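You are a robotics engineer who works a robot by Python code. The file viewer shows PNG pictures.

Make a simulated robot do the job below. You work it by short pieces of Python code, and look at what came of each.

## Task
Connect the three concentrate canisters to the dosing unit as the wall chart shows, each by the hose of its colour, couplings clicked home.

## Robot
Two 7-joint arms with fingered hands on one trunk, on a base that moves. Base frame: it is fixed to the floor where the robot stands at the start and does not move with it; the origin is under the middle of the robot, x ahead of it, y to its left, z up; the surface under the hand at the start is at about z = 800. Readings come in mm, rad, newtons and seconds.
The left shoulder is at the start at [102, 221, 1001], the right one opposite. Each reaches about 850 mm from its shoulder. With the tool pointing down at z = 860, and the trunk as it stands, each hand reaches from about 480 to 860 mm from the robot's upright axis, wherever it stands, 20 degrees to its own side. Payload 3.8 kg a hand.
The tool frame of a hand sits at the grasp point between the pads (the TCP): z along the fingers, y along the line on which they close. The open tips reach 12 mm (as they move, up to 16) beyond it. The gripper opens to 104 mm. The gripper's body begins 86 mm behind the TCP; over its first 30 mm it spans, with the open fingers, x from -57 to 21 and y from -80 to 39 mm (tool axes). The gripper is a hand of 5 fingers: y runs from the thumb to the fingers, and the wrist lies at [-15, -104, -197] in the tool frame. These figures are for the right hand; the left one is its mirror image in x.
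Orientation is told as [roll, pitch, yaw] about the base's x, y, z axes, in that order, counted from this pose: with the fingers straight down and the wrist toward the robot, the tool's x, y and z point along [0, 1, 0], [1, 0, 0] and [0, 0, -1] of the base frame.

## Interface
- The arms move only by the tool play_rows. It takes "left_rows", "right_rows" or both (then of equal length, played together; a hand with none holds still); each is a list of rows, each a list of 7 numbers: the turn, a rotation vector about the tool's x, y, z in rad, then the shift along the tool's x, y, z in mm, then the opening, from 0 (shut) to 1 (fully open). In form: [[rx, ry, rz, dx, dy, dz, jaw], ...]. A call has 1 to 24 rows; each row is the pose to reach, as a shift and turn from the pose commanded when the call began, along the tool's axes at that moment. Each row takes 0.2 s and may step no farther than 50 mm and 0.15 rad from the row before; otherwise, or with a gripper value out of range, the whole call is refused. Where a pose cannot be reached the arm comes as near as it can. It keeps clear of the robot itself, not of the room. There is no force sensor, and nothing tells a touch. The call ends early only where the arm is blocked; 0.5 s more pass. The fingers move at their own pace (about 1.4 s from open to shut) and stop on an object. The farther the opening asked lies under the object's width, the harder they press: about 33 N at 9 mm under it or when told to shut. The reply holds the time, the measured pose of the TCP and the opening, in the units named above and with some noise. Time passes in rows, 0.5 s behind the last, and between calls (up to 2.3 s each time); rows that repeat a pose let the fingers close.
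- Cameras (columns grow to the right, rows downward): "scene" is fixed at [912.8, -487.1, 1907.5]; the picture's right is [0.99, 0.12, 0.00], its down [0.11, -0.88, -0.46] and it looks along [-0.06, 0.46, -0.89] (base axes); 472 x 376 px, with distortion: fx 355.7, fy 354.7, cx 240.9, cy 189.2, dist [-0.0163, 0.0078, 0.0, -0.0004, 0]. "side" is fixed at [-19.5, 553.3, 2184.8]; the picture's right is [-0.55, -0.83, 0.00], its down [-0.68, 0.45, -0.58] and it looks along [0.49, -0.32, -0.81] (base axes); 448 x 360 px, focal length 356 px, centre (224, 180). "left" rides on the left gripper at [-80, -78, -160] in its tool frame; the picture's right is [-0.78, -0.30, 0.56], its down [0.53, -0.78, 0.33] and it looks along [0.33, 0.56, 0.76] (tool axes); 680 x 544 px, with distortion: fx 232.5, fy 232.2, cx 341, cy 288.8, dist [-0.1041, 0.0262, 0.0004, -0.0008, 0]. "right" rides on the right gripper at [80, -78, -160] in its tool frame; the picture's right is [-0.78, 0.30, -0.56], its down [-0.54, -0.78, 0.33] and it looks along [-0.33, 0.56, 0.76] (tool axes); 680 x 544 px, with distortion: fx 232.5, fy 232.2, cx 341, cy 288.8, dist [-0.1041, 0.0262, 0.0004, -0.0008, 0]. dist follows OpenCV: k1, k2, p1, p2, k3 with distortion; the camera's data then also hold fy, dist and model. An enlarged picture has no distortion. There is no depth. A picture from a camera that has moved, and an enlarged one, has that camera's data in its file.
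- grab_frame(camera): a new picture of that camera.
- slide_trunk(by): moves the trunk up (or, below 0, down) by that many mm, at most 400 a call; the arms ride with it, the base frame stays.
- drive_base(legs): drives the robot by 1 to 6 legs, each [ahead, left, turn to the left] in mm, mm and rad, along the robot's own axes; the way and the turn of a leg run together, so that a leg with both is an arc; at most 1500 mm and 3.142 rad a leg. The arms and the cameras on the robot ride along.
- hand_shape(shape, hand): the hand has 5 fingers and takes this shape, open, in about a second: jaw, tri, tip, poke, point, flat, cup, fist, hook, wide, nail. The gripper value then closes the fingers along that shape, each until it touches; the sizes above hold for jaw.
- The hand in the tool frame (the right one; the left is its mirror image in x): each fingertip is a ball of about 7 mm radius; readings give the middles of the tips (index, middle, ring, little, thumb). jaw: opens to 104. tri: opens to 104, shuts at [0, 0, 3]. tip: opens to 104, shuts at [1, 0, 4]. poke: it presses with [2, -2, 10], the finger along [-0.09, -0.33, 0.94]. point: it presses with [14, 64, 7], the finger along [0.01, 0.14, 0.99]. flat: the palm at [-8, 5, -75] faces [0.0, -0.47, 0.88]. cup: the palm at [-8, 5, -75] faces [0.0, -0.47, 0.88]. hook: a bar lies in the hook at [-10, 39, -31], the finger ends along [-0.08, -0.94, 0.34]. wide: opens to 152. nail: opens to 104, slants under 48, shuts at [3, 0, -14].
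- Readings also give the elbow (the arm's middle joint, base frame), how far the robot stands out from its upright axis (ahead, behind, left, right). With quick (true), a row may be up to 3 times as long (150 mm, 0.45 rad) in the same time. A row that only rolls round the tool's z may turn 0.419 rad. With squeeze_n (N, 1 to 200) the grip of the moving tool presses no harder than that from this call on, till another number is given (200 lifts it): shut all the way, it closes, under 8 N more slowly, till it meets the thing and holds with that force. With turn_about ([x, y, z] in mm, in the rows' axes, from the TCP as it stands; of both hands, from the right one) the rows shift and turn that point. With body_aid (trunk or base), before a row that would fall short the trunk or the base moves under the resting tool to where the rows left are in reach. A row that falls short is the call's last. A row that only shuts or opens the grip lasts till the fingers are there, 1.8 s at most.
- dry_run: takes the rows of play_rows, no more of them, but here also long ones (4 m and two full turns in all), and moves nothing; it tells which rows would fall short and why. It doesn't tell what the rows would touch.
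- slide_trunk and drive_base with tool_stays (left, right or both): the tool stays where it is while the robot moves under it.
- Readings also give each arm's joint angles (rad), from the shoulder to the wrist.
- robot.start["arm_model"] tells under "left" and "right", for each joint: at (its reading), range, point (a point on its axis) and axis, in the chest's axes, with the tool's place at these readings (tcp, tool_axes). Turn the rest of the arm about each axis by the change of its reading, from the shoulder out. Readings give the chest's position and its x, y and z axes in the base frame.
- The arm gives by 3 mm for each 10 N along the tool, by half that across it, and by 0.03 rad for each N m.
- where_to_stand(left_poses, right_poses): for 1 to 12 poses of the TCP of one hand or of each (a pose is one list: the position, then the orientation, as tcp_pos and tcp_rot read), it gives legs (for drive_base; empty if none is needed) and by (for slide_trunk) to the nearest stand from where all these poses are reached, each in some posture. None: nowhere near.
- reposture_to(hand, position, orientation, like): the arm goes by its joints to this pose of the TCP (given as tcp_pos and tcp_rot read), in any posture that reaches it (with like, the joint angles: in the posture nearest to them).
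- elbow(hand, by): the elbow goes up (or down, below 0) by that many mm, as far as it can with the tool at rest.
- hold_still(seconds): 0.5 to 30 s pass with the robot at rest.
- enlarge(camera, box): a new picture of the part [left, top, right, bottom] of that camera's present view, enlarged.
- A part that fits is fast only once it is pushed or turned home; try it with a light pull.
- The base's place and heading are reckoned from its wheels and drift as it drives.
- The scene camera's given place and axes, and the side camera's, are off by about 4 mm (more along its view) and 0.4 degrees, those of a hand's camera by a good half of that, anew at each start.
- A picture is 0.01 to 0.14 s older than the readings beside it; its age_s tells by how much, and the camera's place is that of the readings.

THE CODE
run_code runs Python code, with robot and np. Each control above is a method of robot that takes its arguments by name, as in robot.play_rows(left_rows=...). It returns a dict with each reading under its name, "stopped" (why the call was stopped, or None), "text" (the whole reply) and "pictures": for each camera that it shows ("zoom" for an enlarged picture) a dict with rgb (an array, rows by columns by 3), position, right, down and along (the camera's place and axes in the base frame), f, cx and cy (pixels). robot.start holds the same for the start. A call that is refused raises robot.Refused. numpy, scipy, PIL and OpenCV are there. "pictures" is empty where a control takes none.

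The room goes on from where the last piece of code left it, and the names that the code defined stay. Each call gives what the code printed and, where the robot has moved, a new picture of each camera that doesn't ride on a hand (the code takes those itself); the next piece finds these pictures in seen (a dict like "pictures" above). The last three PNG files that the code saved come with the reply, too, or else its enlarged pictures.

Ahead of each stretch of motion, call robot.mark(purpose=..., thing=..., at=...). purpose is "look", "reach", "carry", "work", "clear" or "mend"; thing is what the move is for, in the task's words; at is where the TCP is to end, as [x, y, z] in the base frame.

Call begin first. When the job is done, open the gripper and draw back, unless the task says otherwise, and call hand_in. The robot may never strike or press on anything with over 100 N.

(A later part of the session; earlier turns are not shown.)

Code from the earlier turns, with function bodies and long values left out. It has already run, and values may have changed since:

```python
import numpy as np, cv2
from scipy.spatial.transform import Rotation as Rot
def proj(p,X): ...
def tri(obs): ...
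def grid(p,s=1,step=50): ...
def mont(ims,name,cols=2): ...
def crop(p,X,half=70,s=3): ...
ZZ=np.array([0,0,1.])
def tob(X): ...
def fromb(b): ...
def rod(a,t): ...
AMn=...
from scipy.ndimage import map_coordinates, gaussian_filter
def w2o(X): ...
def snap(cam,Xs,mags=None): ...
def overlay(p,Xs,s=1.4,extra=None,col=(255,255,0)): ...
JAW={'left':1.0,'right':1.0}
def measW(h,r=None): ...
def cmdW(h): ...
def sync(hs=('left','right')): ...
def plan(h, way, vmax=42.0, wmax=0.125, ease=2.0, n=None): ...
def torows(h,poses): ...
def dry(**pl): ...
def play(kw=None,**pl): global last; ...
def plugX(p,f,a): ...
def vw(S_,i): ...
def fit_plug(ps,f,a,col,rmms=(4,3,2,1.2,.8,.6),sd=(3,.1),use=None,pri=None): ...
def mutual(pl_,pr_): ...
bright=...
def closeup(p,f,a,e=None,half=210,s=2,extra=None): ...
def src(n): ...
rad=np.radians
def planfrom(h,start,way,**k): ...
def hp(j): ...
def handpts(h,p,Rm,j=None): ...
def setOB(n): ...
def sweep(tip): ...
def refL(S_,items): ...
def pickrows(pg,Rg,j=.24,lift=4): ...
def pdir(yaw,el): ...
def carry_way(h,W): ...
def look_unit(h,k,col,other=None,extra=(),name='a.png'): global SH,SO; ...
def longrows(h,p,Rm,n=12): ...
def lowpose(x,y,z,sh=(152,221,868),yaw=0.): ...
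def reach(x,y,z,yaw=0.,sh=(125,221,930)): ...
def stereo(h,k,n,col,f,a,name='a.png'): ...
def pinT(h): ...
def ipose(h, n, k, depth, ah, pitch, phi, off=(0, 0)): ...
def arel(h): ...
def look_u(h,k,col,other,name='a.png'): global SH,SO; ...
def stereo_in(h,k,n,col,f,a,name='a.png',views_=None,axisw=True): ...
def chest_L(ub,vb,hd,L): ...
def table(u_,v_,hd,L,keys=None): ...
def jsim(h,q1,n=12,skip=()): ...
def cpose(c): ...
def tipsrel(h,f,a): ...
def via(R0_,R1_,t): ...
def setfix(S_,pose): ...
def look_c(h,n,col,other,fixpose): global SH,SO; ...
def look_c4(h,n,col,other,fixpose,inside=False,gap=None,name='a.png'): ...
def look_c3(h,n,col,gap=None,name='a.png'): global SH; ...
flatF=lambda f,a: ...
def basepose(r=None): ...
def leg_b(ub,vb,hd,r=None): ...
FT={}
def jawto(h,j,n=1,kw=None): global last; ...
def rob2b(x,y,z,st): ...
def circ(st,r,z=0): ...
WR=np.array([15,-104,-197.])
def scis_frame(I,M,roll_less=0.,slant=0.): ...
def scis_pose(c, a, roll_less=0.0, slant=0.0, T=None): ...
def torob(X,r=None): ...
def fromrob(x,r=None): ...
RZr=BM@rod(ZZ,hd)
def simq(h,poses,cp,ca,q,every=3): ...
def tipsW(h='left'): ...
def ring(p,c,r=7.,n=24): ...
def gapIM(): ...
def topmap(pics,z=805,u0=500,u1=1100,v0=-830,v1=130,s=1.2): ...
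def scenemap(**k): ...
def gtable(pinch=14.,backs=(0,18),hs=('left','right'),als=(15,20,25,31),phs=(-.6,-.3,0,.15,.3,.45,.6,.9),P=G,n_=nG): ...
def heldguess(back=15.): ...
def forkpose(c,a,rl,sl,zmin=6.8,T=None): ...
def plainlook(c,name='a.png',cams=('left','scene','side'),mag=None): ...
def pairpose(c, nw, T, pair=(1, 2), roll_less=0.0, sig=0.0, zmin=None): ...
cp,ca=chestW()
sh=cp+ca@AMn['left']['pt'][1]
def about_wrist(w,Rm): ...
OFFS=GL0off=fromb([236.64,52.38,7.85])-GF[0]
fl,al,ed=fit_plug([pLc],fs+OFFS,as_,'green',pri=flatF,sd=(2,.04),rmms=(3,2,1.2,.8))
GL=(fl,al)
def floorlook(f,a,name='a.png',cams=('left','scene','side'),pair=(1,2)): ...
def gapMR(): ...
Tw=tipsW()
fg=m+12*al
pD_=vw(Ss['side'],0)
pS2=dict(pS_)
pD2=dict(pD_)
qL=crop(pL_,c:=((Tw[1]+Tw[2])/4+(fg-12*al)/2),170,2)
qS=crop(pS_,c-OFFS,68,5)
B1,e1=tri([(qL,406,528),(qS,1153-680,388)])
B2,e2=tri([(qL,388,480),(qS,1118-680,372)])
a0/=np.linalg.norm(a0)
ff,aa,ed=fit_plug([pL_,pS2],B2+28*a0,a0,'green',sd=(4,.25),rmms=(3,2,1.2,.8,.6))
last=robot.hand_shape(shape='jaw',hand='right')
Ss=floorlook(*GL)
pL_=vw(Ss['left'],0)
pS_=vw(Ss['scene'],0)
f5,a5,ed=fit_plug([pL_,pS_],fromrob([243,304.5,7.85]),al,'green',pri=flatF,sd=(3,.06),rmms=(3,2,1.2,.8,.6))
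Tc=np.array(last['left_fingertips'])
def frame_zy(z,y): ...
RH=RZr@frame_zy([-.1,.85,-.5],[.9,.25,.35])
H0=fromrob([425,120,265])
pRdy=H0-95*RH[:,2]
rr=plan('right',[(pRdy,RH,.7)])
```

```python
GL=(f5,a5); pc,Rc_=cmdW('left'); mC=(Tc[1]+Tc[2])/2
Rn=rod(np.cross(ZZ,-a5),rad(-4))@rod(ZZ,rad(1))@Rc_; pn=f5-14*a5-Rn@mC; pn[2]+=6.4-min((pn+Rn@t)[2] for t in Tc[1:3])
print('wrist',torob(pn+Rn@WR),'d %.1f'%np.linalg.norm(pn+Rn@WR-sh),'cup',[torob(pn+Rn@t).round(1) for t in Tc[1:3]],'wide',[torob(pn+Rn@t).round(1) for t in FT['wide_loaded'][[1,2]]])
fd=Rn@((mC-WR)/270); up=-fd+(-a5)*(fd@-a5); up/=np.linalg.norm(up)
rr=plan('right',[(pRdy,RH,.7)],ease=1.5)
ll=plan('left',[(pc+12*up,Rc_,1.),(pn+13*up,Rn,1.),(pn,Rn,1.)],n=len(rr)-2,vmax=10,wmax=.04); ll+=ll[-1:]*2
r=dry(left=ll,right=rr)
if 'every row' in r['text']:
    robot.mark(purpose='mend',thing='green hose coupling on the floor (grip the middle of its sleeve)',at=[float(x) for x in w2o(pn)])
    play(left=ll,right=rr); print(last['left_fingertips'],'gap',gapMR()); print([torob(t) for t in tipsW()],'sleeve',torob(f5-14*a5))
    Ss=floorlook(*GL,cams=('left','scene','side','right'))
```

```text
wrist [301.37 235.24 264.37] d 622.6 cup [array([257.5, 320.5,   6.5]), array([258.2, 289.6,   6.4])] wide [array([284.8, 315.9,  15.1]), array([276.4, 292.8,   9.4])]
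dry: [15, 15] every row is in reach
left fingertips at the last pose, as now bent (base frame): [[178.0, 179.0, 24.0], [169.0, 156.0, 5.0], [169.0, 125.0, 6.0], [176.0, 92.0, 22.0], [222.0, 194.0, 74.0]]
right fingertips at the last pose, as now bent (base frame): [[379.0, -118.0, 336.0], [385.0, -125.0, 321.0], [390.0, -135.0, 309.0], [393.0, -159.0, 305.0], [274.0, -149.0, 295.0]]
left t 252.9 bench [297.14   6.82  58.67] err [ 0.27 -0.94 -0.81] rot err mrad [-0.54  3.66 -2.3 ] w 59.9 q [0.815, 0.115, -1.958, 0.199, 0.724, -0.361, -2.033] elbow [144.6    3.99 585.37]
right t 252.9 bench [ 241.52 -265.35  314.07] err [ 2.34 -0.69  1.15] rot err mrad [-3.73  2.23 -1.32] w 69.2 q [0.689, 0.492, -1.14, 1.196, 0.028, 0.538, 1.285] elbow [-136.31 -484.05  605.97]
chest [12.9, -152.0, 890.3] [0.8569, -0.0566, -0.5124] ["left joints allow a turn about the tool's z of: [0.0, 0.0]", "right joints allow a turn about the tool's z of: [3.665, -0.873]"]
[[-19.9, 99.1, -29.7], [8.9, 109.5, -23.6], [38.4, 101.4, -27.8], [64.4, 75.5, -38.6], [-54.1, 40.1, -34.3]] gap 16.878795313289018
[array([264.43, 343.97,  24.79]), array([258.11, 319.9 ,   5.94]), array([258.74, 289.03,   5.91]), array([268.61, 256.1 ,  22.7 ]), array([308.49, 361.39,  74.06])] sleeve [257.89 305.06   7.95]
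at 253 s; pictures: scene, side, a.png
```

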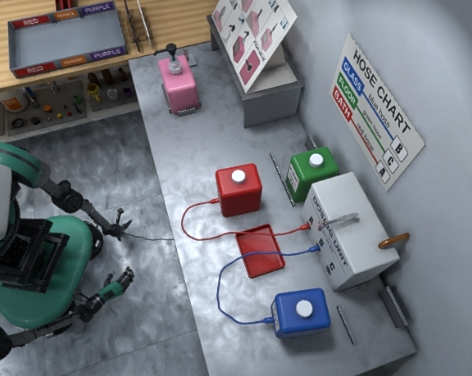

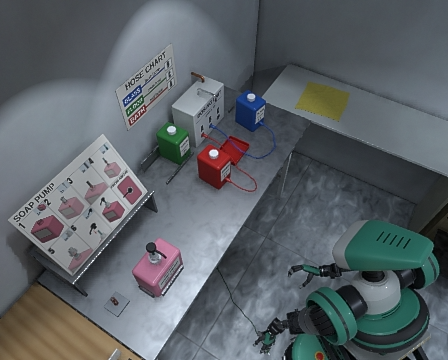

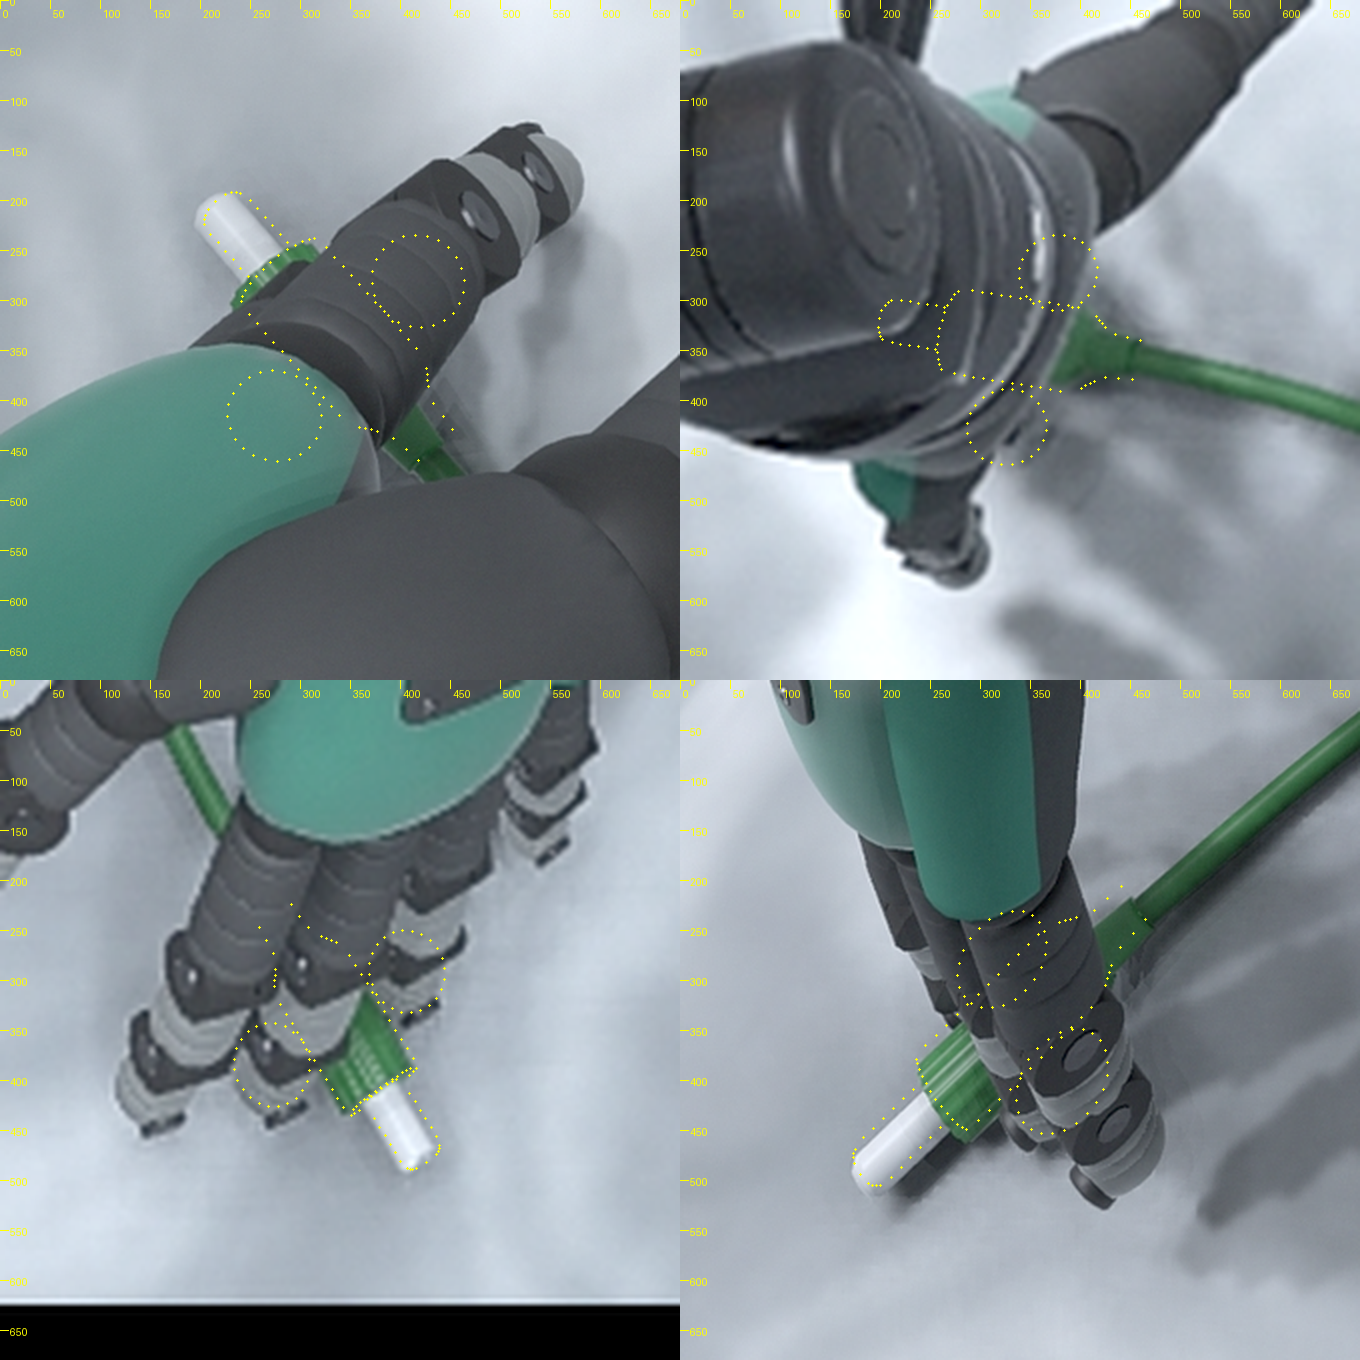

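```python
last=robot.hand_shape(shape='wide',hand='left'); JAW['left']=1.; sync(('left',))
print(last['time_s'],last['stopped'],last['left_gripper_width'],last['left_fingertips'],'gap',gapMR()); print([torob(t) for t in tipsW()])
Tw=tipsW(); m=(Tw[1]+Tw[2])/2; a0=RZr@np.array([-.95,.2,-.2]); a0/=np.linalg.norm(a0); fg=m+14*a0+2*ZZ
Ss=floorlook(fg,a0,cams=('left','scene','side','right'))
```

```text
253.8 None 127.1 [[-6.3, 82.9, -14.6], [8.3, 85.3, -13.2], [33.3, 86.1, -18.4], [49.9, 77.3, -37.9], [-2.4, -79.7, -9.7]] gap 11.547602627252516
[array([285.17, 328.99,  19.81]), array([282.97, 315.82,  13.27]), array([276.68, 291.32,   9.72]), array([268.89, 270.32,  24.94]), array([409.44, 285.55, 115.46])]
at 255 s; pictures: scene, side, a.png
```

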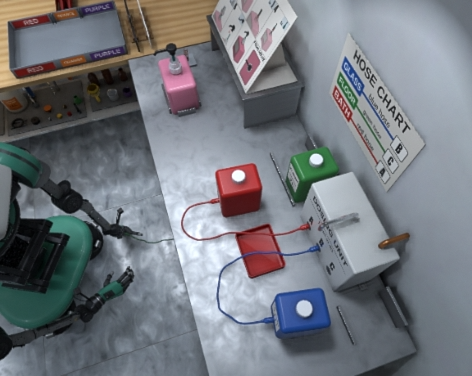

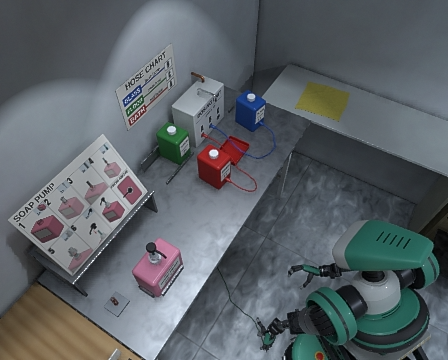

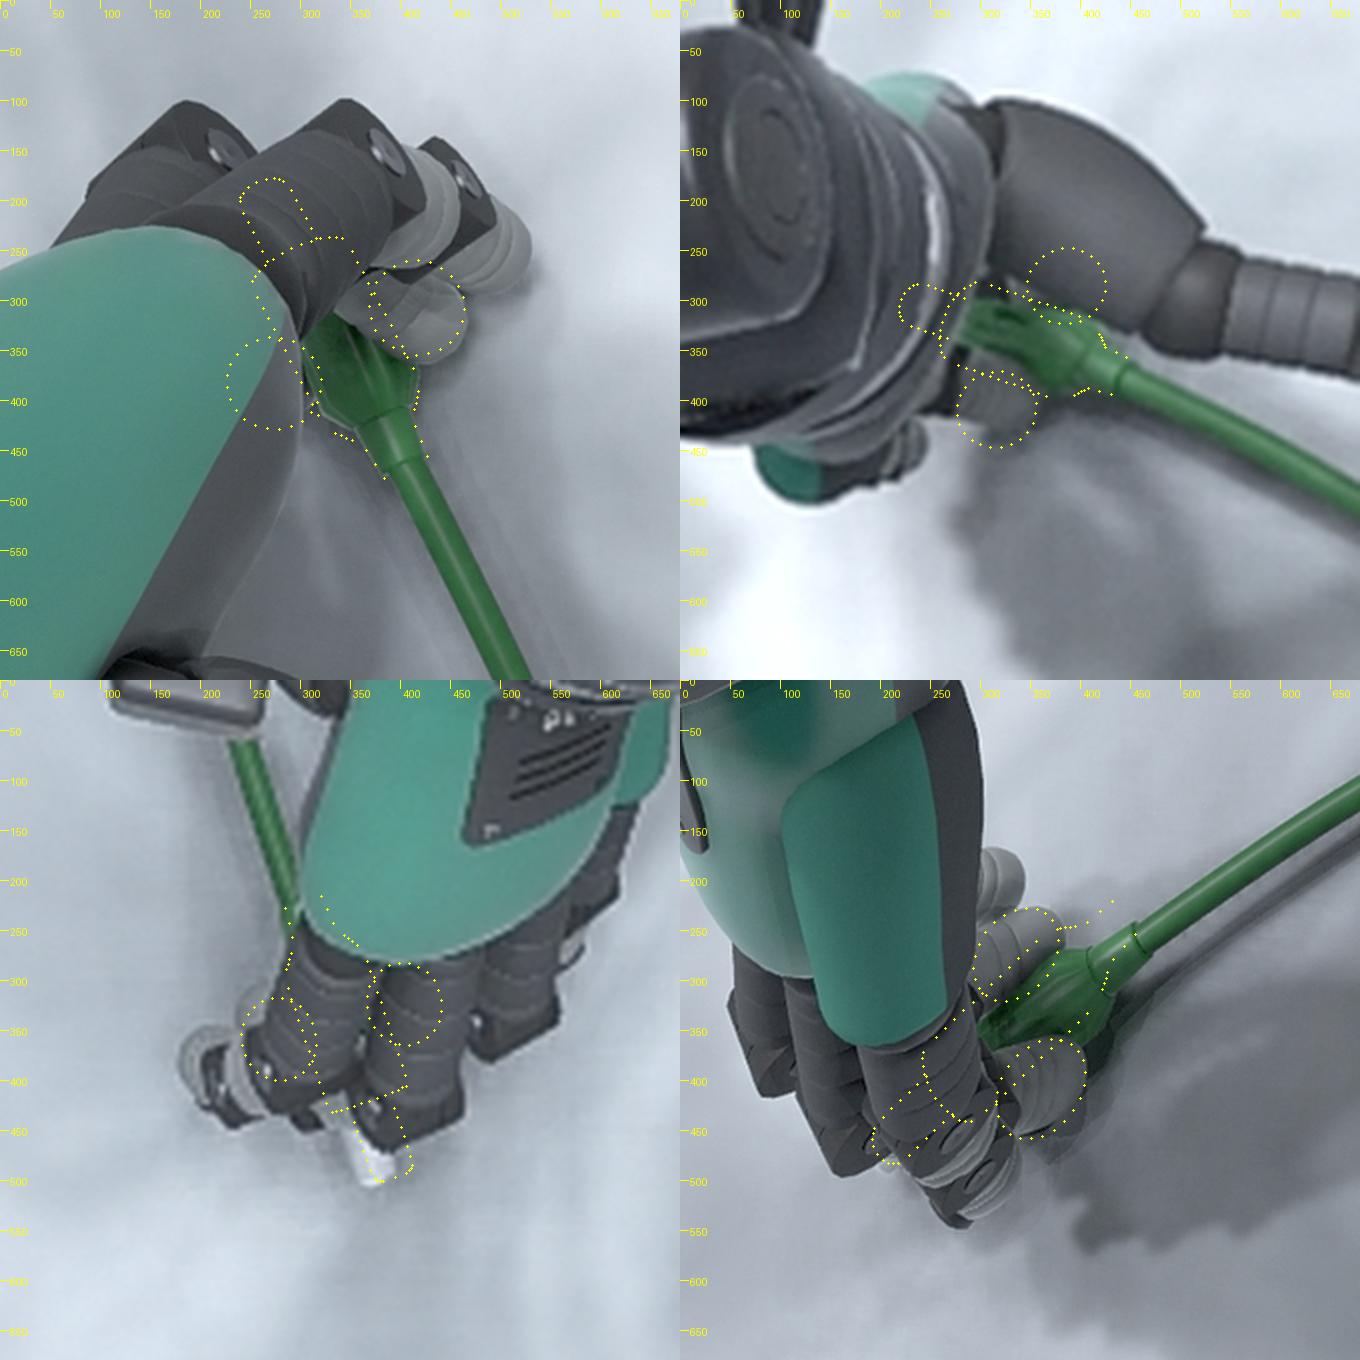

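```python
def pick_tri(Ss,c,pts):
    obs=[]
    for cam,(x,y) in pts.items():
        hand=cam in('left','right'); o=0 if hand else -OFFS
        q=crop(vw(Ss[cam],0),c+o,*((170,2) if hand else (68,5)))
        if cam=='side': q['position']=q['position']+OFFS
        obs.append((q,x,y))
    return tri(obs)
cc_=(Tw[1]+Tw[2])/4+(fg-12*a0)/2
B1,e1=pick_tri(Ss,cc_,{'left':(400,465),'right':(1143-680,938-680),'scene':(1124-680,380)}); B2,e2=pick_tri(Ss,cc_,{'left':(381,417),'right':(1100-680,965-680),'scene':(1090-680,365)})
print(torob(B1),e1,torob(B2),e2)
pL_=vw(Ss['left'],0); pR_=vw(Ss['right'],0); pS_=vw(Ss['scene'],0)
a1=RZr@np.array([-.95,.25,-.1]); a1/=np.linalg.norm(a1)
ff,aa,ed=fit_plug([pL_,pR_],B2+27*a1,a1,'green',sd=(3,.2),rmms=(2,1.2,.8,.6))
print('front',torob(ff),'axis',RZr.T@aa)
for t in Tw[:4]:
    s=(ff-t)@aa; print('s %.1f'%s,'radial',RZr.T@(t-(ff-s*aa)),'%.1f'%np.linalg.norm(t-(ff-s*aa)))
mont([closeup(pL_,ff,aa,half=110,s=3),closeup(pR_,ff,aa,half=110,s=3)],'a.png')
```

```text
[299.83 298.27  11.16] [1.28, 0.31, 1.06] [292.49 300.61  11.08] [1.2, 0.56, 1.19]
plug fit n [22, 25] med 0.60 sd [0.22 0.24 0.4  0.53 0.99]
front [264.99 308.58   7.51] axis [-0.95  0.29 -0.11]
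s 14.6 radial [ 6.37 24.68 10.64] 27.6
s 15.6 radial [ 3.19 11.83  3.98] 12.9
s 16.4 radial [ -3.89 -12.43   0.33] 13.0
s 16.9 radial [-12.18 -33.28  15.5 ] 38.7
at 255 s; pictures: a.png
```

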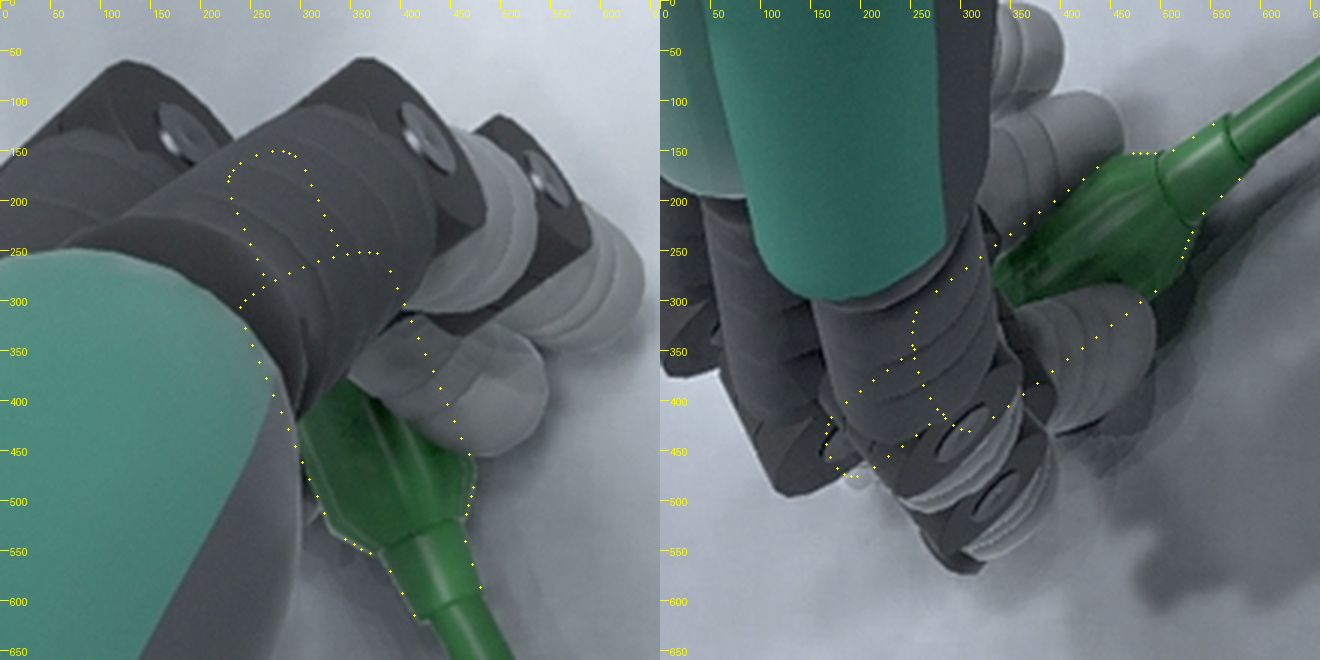

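```python
pc,Rc_=cmdW('left'); Tl=np.array(last['left_fingertips']); mW=(Tl[1]+Tl[2])/2; m0=torob(pc+Rc_@mW); print(m0)
ex,ey=RZr[:,0],RZr[:,1]
def lp(xyz,roll,dsig,yaw):
    Rm=rod(ZZ,rad(yaw))@rod(ey,rad(dsig))@rod(ex,rad(-roll))@Rc_; return fromrob(xyz)-Rm@mW,Rm,1.
seat=lp([m0[0],m0[1],6.3],8,0,0)
print('seat tips',[torob(seat[0]+seat[1]@t) for t in Tl[:3]],'wrist d',np.linalg.norm(seat[0]+seat[1]@WR-sh))
l1=plan('left',[seat],n=3)+[seat]
l2=planfrom('left',seat,[lp([283,301,25],8,5,3),lp([292,288,70],8,15,10)],n=7,ease=2.)
l3=planfrom('left',l2[-1],[lp([320,215,180],8,29,24),lp([345,130,300],8,39,35)],vmax=30,wmax=.1)
q=simq('left',l1+l2+l3,cp,ca,last['left_joint angles'],2)
print([mutual(a,(*cmdW('right'),.7))[0] for a in l3]); p,Rm,_=l3[-1]; print('thumb',torob(p+Rm@Tl[4]),'little',torob(p+Rm@Tl[3]),'cam',tob(p+Rm@[-80,-78,-160]))
r=dry(left=l1+l2); r=robot.dry_run(left_rows=torows('left',(l1+l2+l3)[-24:]));print(len(l3),r['text'])
```

```text
[279.83 303.57  11.49]
seat tips [array([285.17, 329.9 ,  11.  ]), array([282.97, 315.95,   6.35]), array([276.68, 291.19,   6.25])] wrist d 623.3261829373291
left 0 [356. 306.  57.] e0.0 [ 0.82  0.15 -1.95  0.24  0.73 -0.34 -2.04] lim0.20 elb [228. 239. 585.] wr [303. 242. 265.]
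left 2 [356. 311.  53.] e0.2 [ 0.81  0.18 -1.88  0.21  1.01 -0.2  -2.39] lim0.17 elb [226. 248. 586.] wr [303. 270. 266.]
left 4 [357. 311.  54.] e0.0 [ 0.84  0.23 -1.9   0.31  0.92 -0.24 -2.27] lim0.28 elb [233. 264. 589.] wr [307. 270. 268.]
left 6 [364. 313.  68.] e0.0 [ 0.92  0.35 -1.88  0.54  1.02 -0.4  -2.33] lim0.51 elb [255. 298. 603.] wr [336. 270. 286.]
left 8 [371. 312.  85.] e0.0 [ 0.99  0.42 -1.83  0.67  1.18 -0.55 -2.44] lim0.56 elb [270. 316. 616.] wr [369. 271. 305.]
left 10 [375. 310.  95.] e0.0 [ 1.02  0.44 -1.81  0.71  1.24 -0.63 -2.48] lim0.52 elb [277. 323. 621.] wr [386. 271. 315.]
left 12 [382. 296. 120.] e0.0 [ 1.08  0.51 -1.79  0.85  1.28 -0.74 -2.43] lim0.57 elb [289. 340. 635.] wr [409. 262. 339.]
left 14 [395. 267. 168.] e0.0 [ 1.17  0.58 -1.73  1.02  1.41 -0.95 -2.37] lim0.63 elb [306. 358. 656.] wr [454. 248. 383.]
left 16 [405. 237. 217.] e0.0 [ 1.24  0.63 -1.68  1.16  1.5  -1.09 -2.28] lim0.72 elb [317. 371. 674.] wr [484. 233. 426.]
left 18 [411. 204. 265.] e0.0 [ 1.29  0.67 -1.64  1.29  1.58 -1.19 -2.17] lim0.81 elb [324. 381. 688.] wr [504. 216. 468.]
left 20 [413. 187. 288.] e0.0 [ 1.32  0.68 -1.61  1.34  1.63 -1.23 -2.11] lim0.77 elb [327. 384. 694.] wr [513. 207. 488.]
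[221, 206, 183, 163, 146, 133, 113, 96, 87, 85]
thumb [483.82 223.07 300.39] little [365.1  106.17 320.83] cam [367.18 -55.84 454.36]
dry: [11] every row is in reach
left fingertips at the last pose, as now bent (base frame): [[205.0, 149.0, 72.0], [206.0, 135.0, 70.0], [202.0, 112.0, 70.0], [198.0, 95.0, 90.0], [354.0, 133.0, 145.0]]
10 every row is in reach
left fingertips at the last pose, as now bent (base frame): [[235.0, -13.0, 300.0], [242.0, -26.0, 298.0], [248.0, -48.0, 301.0], [259.0, -61.0, 321.0], [391.0, 44.0, 307.0]]
at 255 s; pictures: scene, side
```

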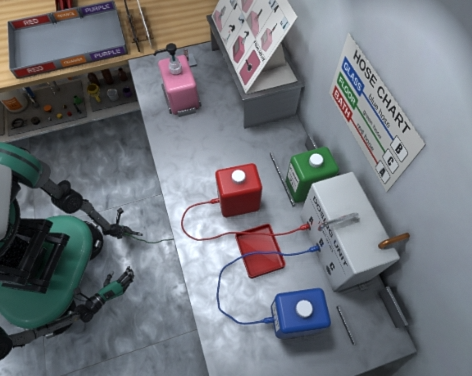

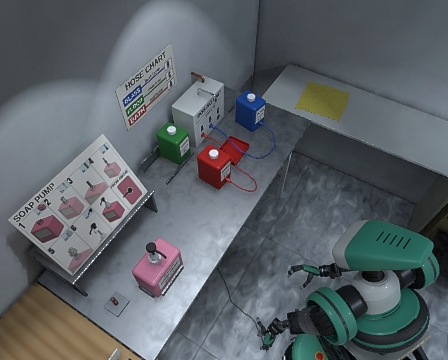

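```python
robot.mark(purpose='mend',thing='green hose (lift it off the floor)',at=[float(x) for x in w2o(l3[-1][0])])
play(left=l1+l2); print(last['left_fingertips'],'gap',gapMR())
Tw=tipsW(); S1=snap('right',[(Tw[1]+Tw[2])/2],[4]); ims=[grid(bright(vw(S1,0),1.5))]
if gapMR()>8.5:
    play(left=l3); print(last['left_fingertips'],'gap',gapMR())
    Tw=tipsW(); m=(Tw[1]+Tw[2])/2
    Sh={cam:snap(cam,[m-30*ZZ],[mg]) for cam,mg in (('right',2.),('left',2.),('scene',5.))}
    ims+=[grid(bright(vw(Sh[k],0),1.5),1.4 if k=='scene' else 1) for k in Sh]
mont(ims,'a.png')
```

```text
left t 257.8 bench [316.7    3.9   95.87] err [0.23 1.28 0.81] rot err mrad [-1.88 -3.55 -0.41] w 151.7 q [1.023, 0.463, -1.817, 0.738, 1.222, -0.621, -2.452] elbow [238.2   64.73 624.77]
chest [12.4, -152.6, 889.4] [0.8564, -0.0566, -0.5132] ["left joints allow a turn about the tool's z of: [1.222, -1.047]"]
[[-6.3, 82.9, -14.6], [8.1, 82.0, -13.6], [31.0, 84.1, -16.4], [46.3, 77.1, -37.7], [0.3, -82.8, -15.2]] gap 9.165923249462775
left t 260.4 bench [ 289.15 -122.73  288.87] err [-2.02  1.26  0.83] rot err mrad [ 1.17 -6.11  0.99] w 151.7 q [1.319, 0.689, -1.621, 1.361, 1.62, -1.225, -2.096] elbow [309.73  94.32 694.17]
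chest [12.4, -152.5, 889.6] [0.8565, -0.0566, -0.513] ["left joints allow a turn about the tool's z of: [2.094, -1.396]"]
[[-6.3, 82.9, -14.6], [8.4, 84.9, -13.9], [32.1, 83.2, -17.3], [46.3, 77.1, -37.7], [0.3, -82.8, -15.2]] gap 10.002916489460198
at 261 s; pictures: scene, side, a.png
```

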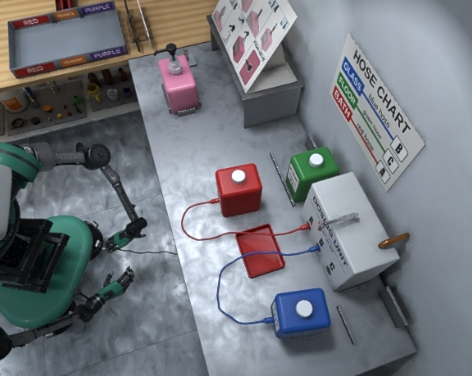

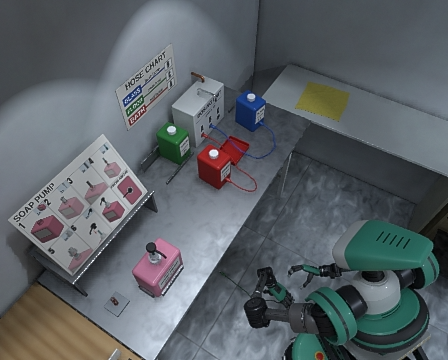

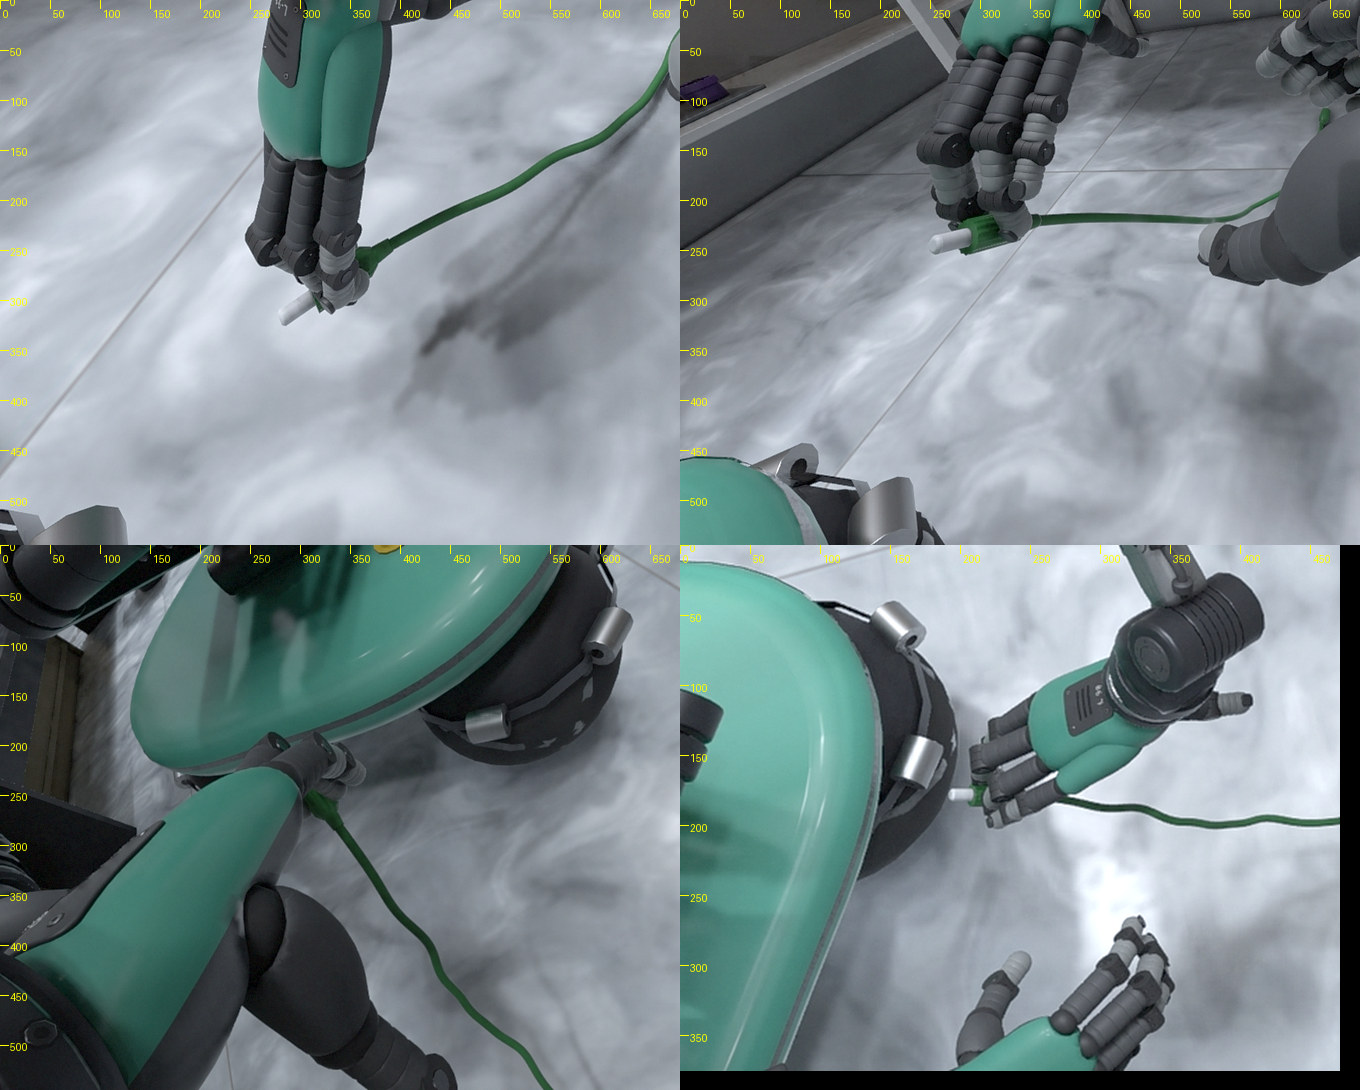

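```python
from scipy.ndimage import gaussian_filter
def greenmap(p,s=1.):
    r=p['rgb'].astype(float); g=(r[...,1]-np.maximum(r[...,0],r[...,2]*1.05))/(r.sum(2)+40); g=np.clip(g,0,None)*(r[...,2]<r[...,1]*.72)
    return gaussian_filter(g,s)
def trace(ps,X0,d0,n=14,step=15.,cone=.45):
    gs=[greenmap(p,1.2) for p in ps]; Xs=[X0]; d=d0/np.linalg.norm(d0)
    def score(X):
        s=0
        for p,g in zip(ps,gs):
            uv=np.atleast_2d(proj(p,X)); s=s+np.sqrt(map_coordinates(g,[uv[:,1],uv[:,0]],order=1,cval=0)+1e-4)
        return s
    for k in range(n):
        b1=np.cross(d,ZZ+.01); b1/=np.linalg.norm(b1); b2=np.cross(d,b1); A_,B_=np.meshgrid(*[np.linspace(-cone,cone,41)]*2)
        D=d+A_.reshape(-1,1)*b1+B_.reshape(-1,1)*b2; D/=np.linalg.norm(D,axis=1)[:,None]
        sc=score(Xs[-1]+step*D)-.15*(A_**2+B_**2).ravel(); i=sc.argmax(); Xs.append(Xs[-1]+step*D[i]); d=D[i]
    return np.array(Xs)
Sh={cam:snap(cam,[m-30*ZZ+RZr@[40,10,0]],[mg]) for cam,mg in (('right',2.),('left',2.),('scene',5.))}
ps=[vw(Sh[k],0) for k in('right','left','scene')]
d0=RZr@np.array([.7,.25,-.65]); d0/=np.linalg.norm(d0)
fH,aH,ed=fit_plug(ps[:2],m-14*d0,-d0,'green',sd=(4,.3),rmms=(5,4,3,2,1.2,.8,.6)); print(torob(fH),RZr.T@aH)
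for t in Tw[1:3]:
    s=(fH-t)@aH; print('s %.1f'%s,'radial',RZr.T@(t-(fH-s*aH)),'%.1f'%np.linalg.norm(t-(fH-s*aH)))
Xs=trace(ps,fH-36*aH,-aH); print(np.array([torob(x) for x in Xs]).round(1))
mont([overlay(bright(p,1.5),np.vstack([Xs,plugX(p,fH,aH)]),1.4 if i==2 else 1) for i,p in enumerate(ps)],'a.png')
```

```text
plug fit n [51, 17] med 0.39 sd [0.15 0.56 0.36 0.99 0.67]
[330.14 124.52 309.85] [-0.67 -0.39  0.64]
s 18.8 radial [-4.65  9.95  1.17] 11.0
s 17.3 radial [  8.21 -10.22   2.4 ] 13.3
[[354.2 138.5 287. ]
 [363.6 142.4 276. ]
 [373.5 144.7 264.9]
 [382.7 147.5 253.4]
 [392.2 150.  242.1]
 [400.1 154.9 230.3]
 [407.8 160.  218.5]
 [417.6 161.5 207.2]
 [427.3 161.5 195.8]
 [435.8 165.8 184.1]
 [444.4 169.7 172.5]
 [451.7 174.9 160.5]
 [458.4 179.2 147.8]
 [465.1 187.  136.9]
 [473.1 193.3 125.8]]
at 261 s; pictures: a.png
```

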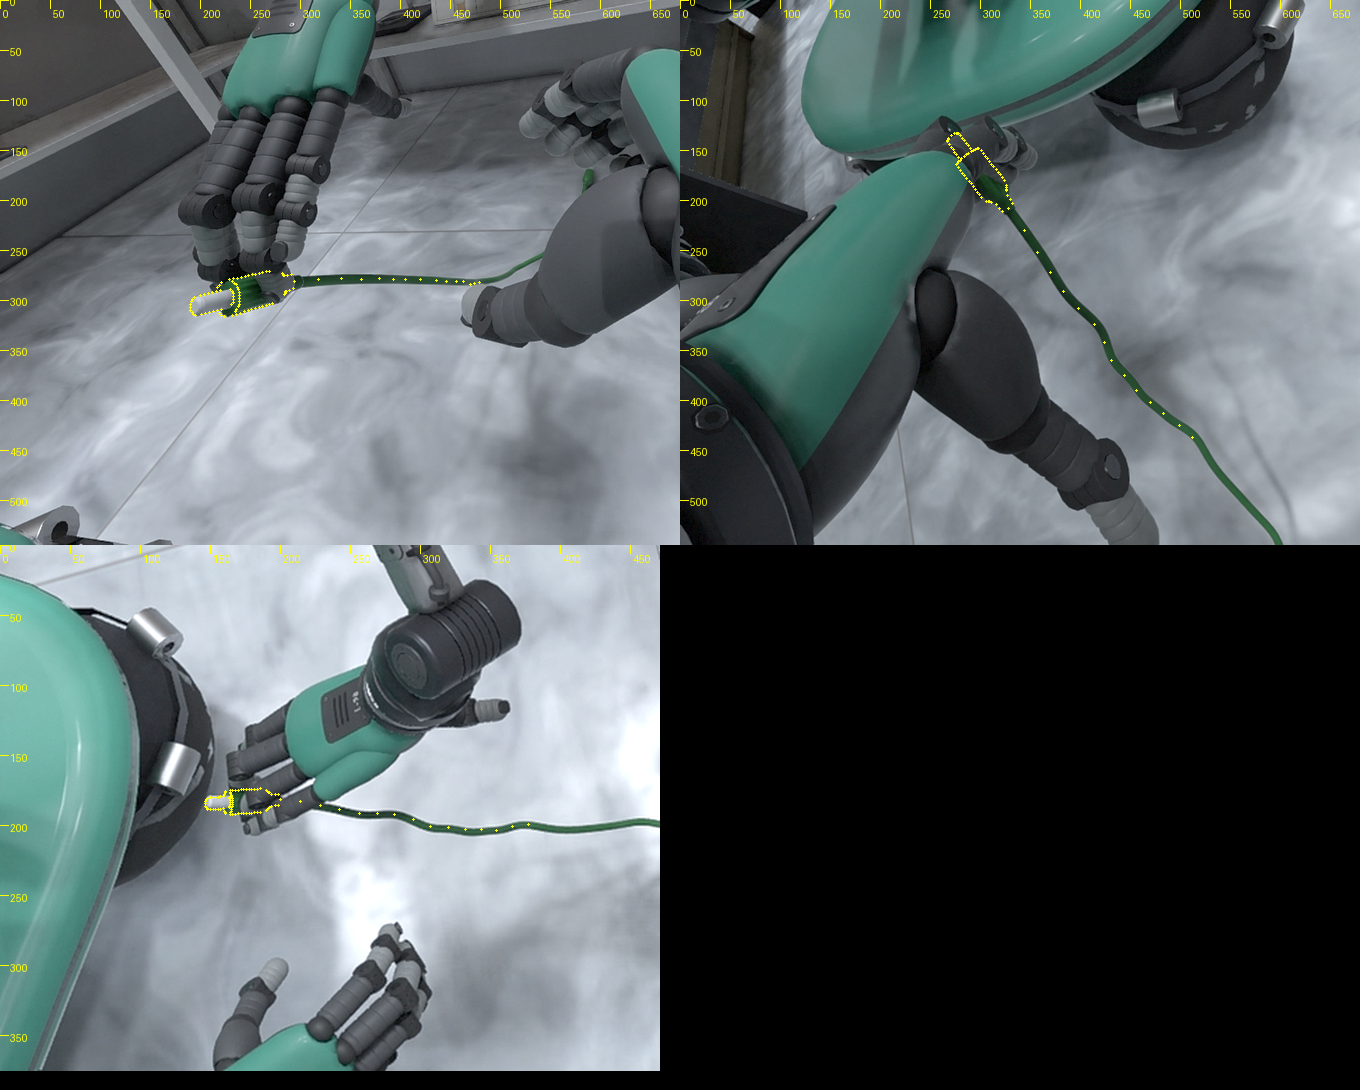

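```python
hdv=Xs[5]-Xs[2]; hdv/=np.linalg.norm(hdv); Hh=(Xs[3]*.6+Xs[4]*.4); shR=cp+ca@AMn['right']['pt'][1]; WRr=np.array([-15,-104,-197.])
cands=[]
for tilt in (18,22,26,30):
    for ang in range(0,360,5):
        b1=np.cross(hdv,ZZ); b1/=np.linalg.norm(b1); zp=rod(hdv,rad(ang))@b1
        z=zp*np.cos(rad(tilt))+hdv*np.sin(rad(tilt)); y=np.cross(zp,-hdv); Rm=np.stack([np.cross(y,z),y,z],1); p=Hh+3*z
        d=np.linalg.norm(p+Rm@WRr-shR); rot=Rot.from_matrix(Rm@RH.T).magnitude()
        if d<612: cands.append((tilt,ang,d,rot,p,Rm))
for tilt in (18,22,26,30):
    cs=sorted([c_ for c_ in cands if c_[0]==tilt],key=lambda c_:c_[3])[:2]
    for c_ in cs: print(c_[:2],'d %.0f rot %.2f'%c_[2:4],'wrist',torob(c_[4]+c_[5]@WRr).round(),'z',RZr.T@c_[5][:,2],'y',RZr.T@c_[5][:,1])
c_=sorted([c_ for c_ in cands if c_[0]==26],key=lambda c_:c_[3])[0]; pG,RG=c_[4:]
rr=plan('right',[(pG-45*RG[:,2],RG,.5),(pG,RG,.45)],vmax=32,ease=1.5)
simq('right',rr,cp,ca,last['right_joint angles'],2)
TL=np.vstack([tipsW('left')]); print([round(min(np.linalg.norm(handpts('right',*a)[0]-t,axis=1)-handpts('right',*a)[1]).min() if False else min((np.linalg.norm(handpts('right',*a)[0]-t,axis=1)-handpts('right',*a)[1]).min() for t in TL)) for a in rr])
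r=dry(right=rr+[(pG,RG,0.)])
```

```text
Traceback (most recent call last):
  File "code185", line 12, in <module>
    c_=sorted([c_ for c_ in cands if c_[0]==26],key=lambda c_:c_[3])[0]; pG,RG=c_[4:]
       ~~~~~~~~~~~~~~~~~~~~~~~~~~~~~~~~~~~~~~~~~~~~~~~~~~~~~~~~~~~~~^^^
IndexError: list index out of range
at 261 s; pictures: none, as the robot has not moved
```

```python
dL=RZr@np.array([6,-12,42.])
hd2=rod(np.cross(ZZ,hdv)/np.linalg.norm(np.cross(ZZ,hdv)),rad(3))@hdv; H2=Xs[0]+dL+np.linalg.norm(Hh-Xs[0])*hd2+((Hh-Xs[0])-hdv*((Hh-Xs[0])@hdv)); print(RZr.T@hd2,torob(H2))
cands=[]
for tilt in (18,22,26,30):
  for yt in (0,8):
    for ang in range(0,360,5):
        b1=np.cross(hd2,ZZ); b1/=np.linalg.norm(b1); zp=rod(hd2,rad(ang))@b1
        z=zp*np.cos(rad(tilt))+hd2*np.sin(rad(tilt)); y=np.cross(zp,-hd2); Rm=np.stack([np.cross(y,z),y,z],1); Rm=rod(z,rad(yt))@Rm; p=H2+3*z
        d=np.linalg.norm(p+Rm@WRr-shR); rot=Rot.from_matrix(Rm@RH.T).magnitude()
        if d<610: cands.append((tilt,yt,ang,d,rot,p,Rm))
for tilt in (18,22,26,30):
  for yt in (0,8):
    for c_ in sorted([c_ for c_ in cands if c_[:2]==(tilt,yt)],key=lambda c_:c_[4])[:1]: print(c_[:3],'d %.0f rot %.2f'%c_[3:5],'wrist',torob(c_[5]+c_[6]@WRr).round(),'z',RZr.T@c_[6][:,2],'y',RZr.T@c_[6][:,1],'y.hose %.2f'%(c_[6][:,1]@hd2))
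```

```text
[ 0.55  0.21 -0.8 ] [390.55 135.75 289.16]
(22, 8, 155) d 607 rot 0.47 wrist [410. -79. 336.] z [-0.39  0.75 -0.53] y [0.63 0.64 0.44] y.hose 0.13
(26, 0, 155) d 608 rot 0.57 wrist [412. -79. 336.] z [-0.33  0.74 -0.58] y [0.53 0.66 0.54] y.hose -0.00
(26, 8, 170) d 607 rot 0.26 wrist [357. -81. 314.] z [-0.19  0.87 -0.45] y [0.77 0.42 0.49] y.hose 0.13
(30, 0, 170) d 607 rot 0.38 wrist [358. -81. 314.] z [-0.14  0.86 -0.49] y [0.68 0.45 0.59] y.hose -0.00
(30, 8, 180) d 606 rot 0.20 wrist [318. -72. 304.] z [-0.03  0.91 -0.4 ] y [0.84 0.25 0.49] y.hose 0.12
at 261 s; pictures: none, as the robot has not moved
```

```python
c_=sorted([c_ for c_ in cands if c_[:2]==(26,8)],key=lambda c_:c_[4])[0]; pG,RG=c_[5:]
rr=plan('right',[(pG-45*RG[:,2],RG,.5),(pG,RG,.45)],vmax=24,ease=1.5)
pc,Rc_=cmdW('left'); ll=plan('left',[(pc+dL,Rc_,1.)],n=len(rr)-2); ll+=ll[-1:]*2
simq('right',rr,cp,ca,last['right_joint angles'],2)
r=dry(left=ll,right=rr)
if 'every row' in r['text']:
    robot.mark(purpose='mend',thing='green hose (hand it over to the right hand)',at=[float(x) for x in w2o(pG)])
    play(left=ll,right=rr); print('gap',gapMR())
    Sh={cam:snap(cam,[H2],[mg]) for cam,mg in (('right',2.),('left',2.),('scene',5.))}
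    ps=[vw(Sh[k],0) for k in('right','left','scene')]
    X2=trace(ps,Xs[0]+dL,hd2,n=7); pr,Rr_=measW('right'); Xt=(X2-pr)@Rr_; print(Xt.round(1))
    o=np.argsort(Xt[:,0]); cr=np.array([np.interp(-2,Xt[o,0],Xt[o,k]) for k in range(3)]); print('crossing',cr)
    mont([overlay(bright(p,1.5),X2,1.4 if i==2 else 1) for i,p in enumerate(ps)],'a.png')
    if gapMR()>8 and abs(cr[1])<10 and abs(cr[2]+2)<9:
        pc2=cmdW('right')[0]+Rr_@[0,cr[1],cr[2]+2]
        play(kw=dict(squeeze_n=15),right=[(pc2,RG,.3),(pc2,RG,.3),(pc2,RG,0.)]); print(last['right_fingertips'],'gap',gapMR())
        Sh={cam:snap(cam,[H2],[mg]) for cam,mg in (('right',3.),('left',3.),('scene',6.))}
        mont([grid(bright(vw(Sh[k],0),1.5),1.4 if k=='scene' else 1) for k in Sh],'b.png')
```

```text
right 0 [431.  44. 313.] e0.0 [ 0.69  0.47 -1.15  1.17  0.02  0.57  1.27] lim0.88 elb [ 209. -328.  602.] wr [ 366. -164.  364.]
right 2 [409.  79. 311.] e0.0 [ 0.72  0.37 -1.19  1.03 -0.04  0.71  1.22] lim0.77 elb [ 219. -298.  594.] wr [ 364. -137.  345.]
right 4 [393. 115. 302.] e0.0 [ 0.74  0.23 -1.22  0.85 -0.07  0.82  1.17] lim0.63 elb [ 226. -258.  587.] wr [ 359. -105.  328.]
right 6 [390. 138. 288.] e0.0 [ 0.76  0.1  -1.22  0.65 -0.07  0.88  1.14] lim0.50 elb [ 232. -219.  586.] wr [356. -81. 314.]
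dry: [7, 7] every row is in reach
left fingertips at the last pose, as now bent (base frame): [[240.0, -25.0, 342.0], [246.0, -38.0, 340.0], [254.0, -60.0, 343.0], [264.0, -73.0, 363.0], [396.0, 32.0, 349.0]]
right fingertips at the last pose, as now bent (base frame): [[322.0, -13.0, 313.0], [331.0, -19.0, 300.0], [342.0, -26.0, 289.0], [351.0, -42.0, 283.0], [256.0, -48.0, 266.0]]
left t 262.6 bench [ 290.06 -136.12  330.97] err [-0.68  1.28  0.93] rot err mrad [ 1.17 -6.11  0.99] w 151.6 q [1.37, 0.742, -1.592, 1.499, 1.616, -1.286, -2.004] elbow [318.51 101.96 711.37]
right t 262.6 bench [ 249.51 -156.93  289.87] err [ 1.97 -1.29  2.04] rot err mrad [-0.37  5.66  0.98] w 46.5 q [0.764, 0.11, -1.222, 0.682, -0.075, 0.857, 1.152] elbow [ -62.82 -397.6   583.57]
chest [12.4, -152.6, 889.6] [0.8566, -0.0566, -0.5129] ["left joints allow a turn about the tool's z of: [2.269, -1.396]", "right joints allow a turn about the tool's z of: [3.316, -0.175]"]
gap 10.665360325768606
[[ 46.  -10.9 -21.5]
 [ 33.7  -5.1 -15.1]
 [ 19.5  -3.  -10.8]
 [  5.8  -0.8  -5.2]
 [ -7.7   1.3   1. ]
 [-17.5   6.8  10.9]
 [-28.8  10.1  20.2]
 [-42.8  14.   23.9]]
crossing [-2.    0.4  -1.62]
right t 265.3 bench [ 249.66 -157.32  289.67] err [ 1.68 -2.02  1.82] rot err mrad [-0.37  5.66  0.98] w 0.0 q [0.766, 0.103, -1.22, 0.668, -0.075, 0.864, 1.152] elbow [ -60.85 -396.42  585.57]
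chest [12.4, -152.5, 889.6] [0.8566, -0.0566, -0.5129] ["right joints allow a turn about the tool's z of: [3.316, -0.175]"]
[[6.1, 3.6, 5.7], [-12.0, 3.9, 5.8], [-28.2, 0.0, 0.1], [-43.0, 1.6, -11.3], [0.1, -13.0, 4.2]] gap 9.314802165148215
at 266 s; pictures: scene, side, a.png, b.png
```

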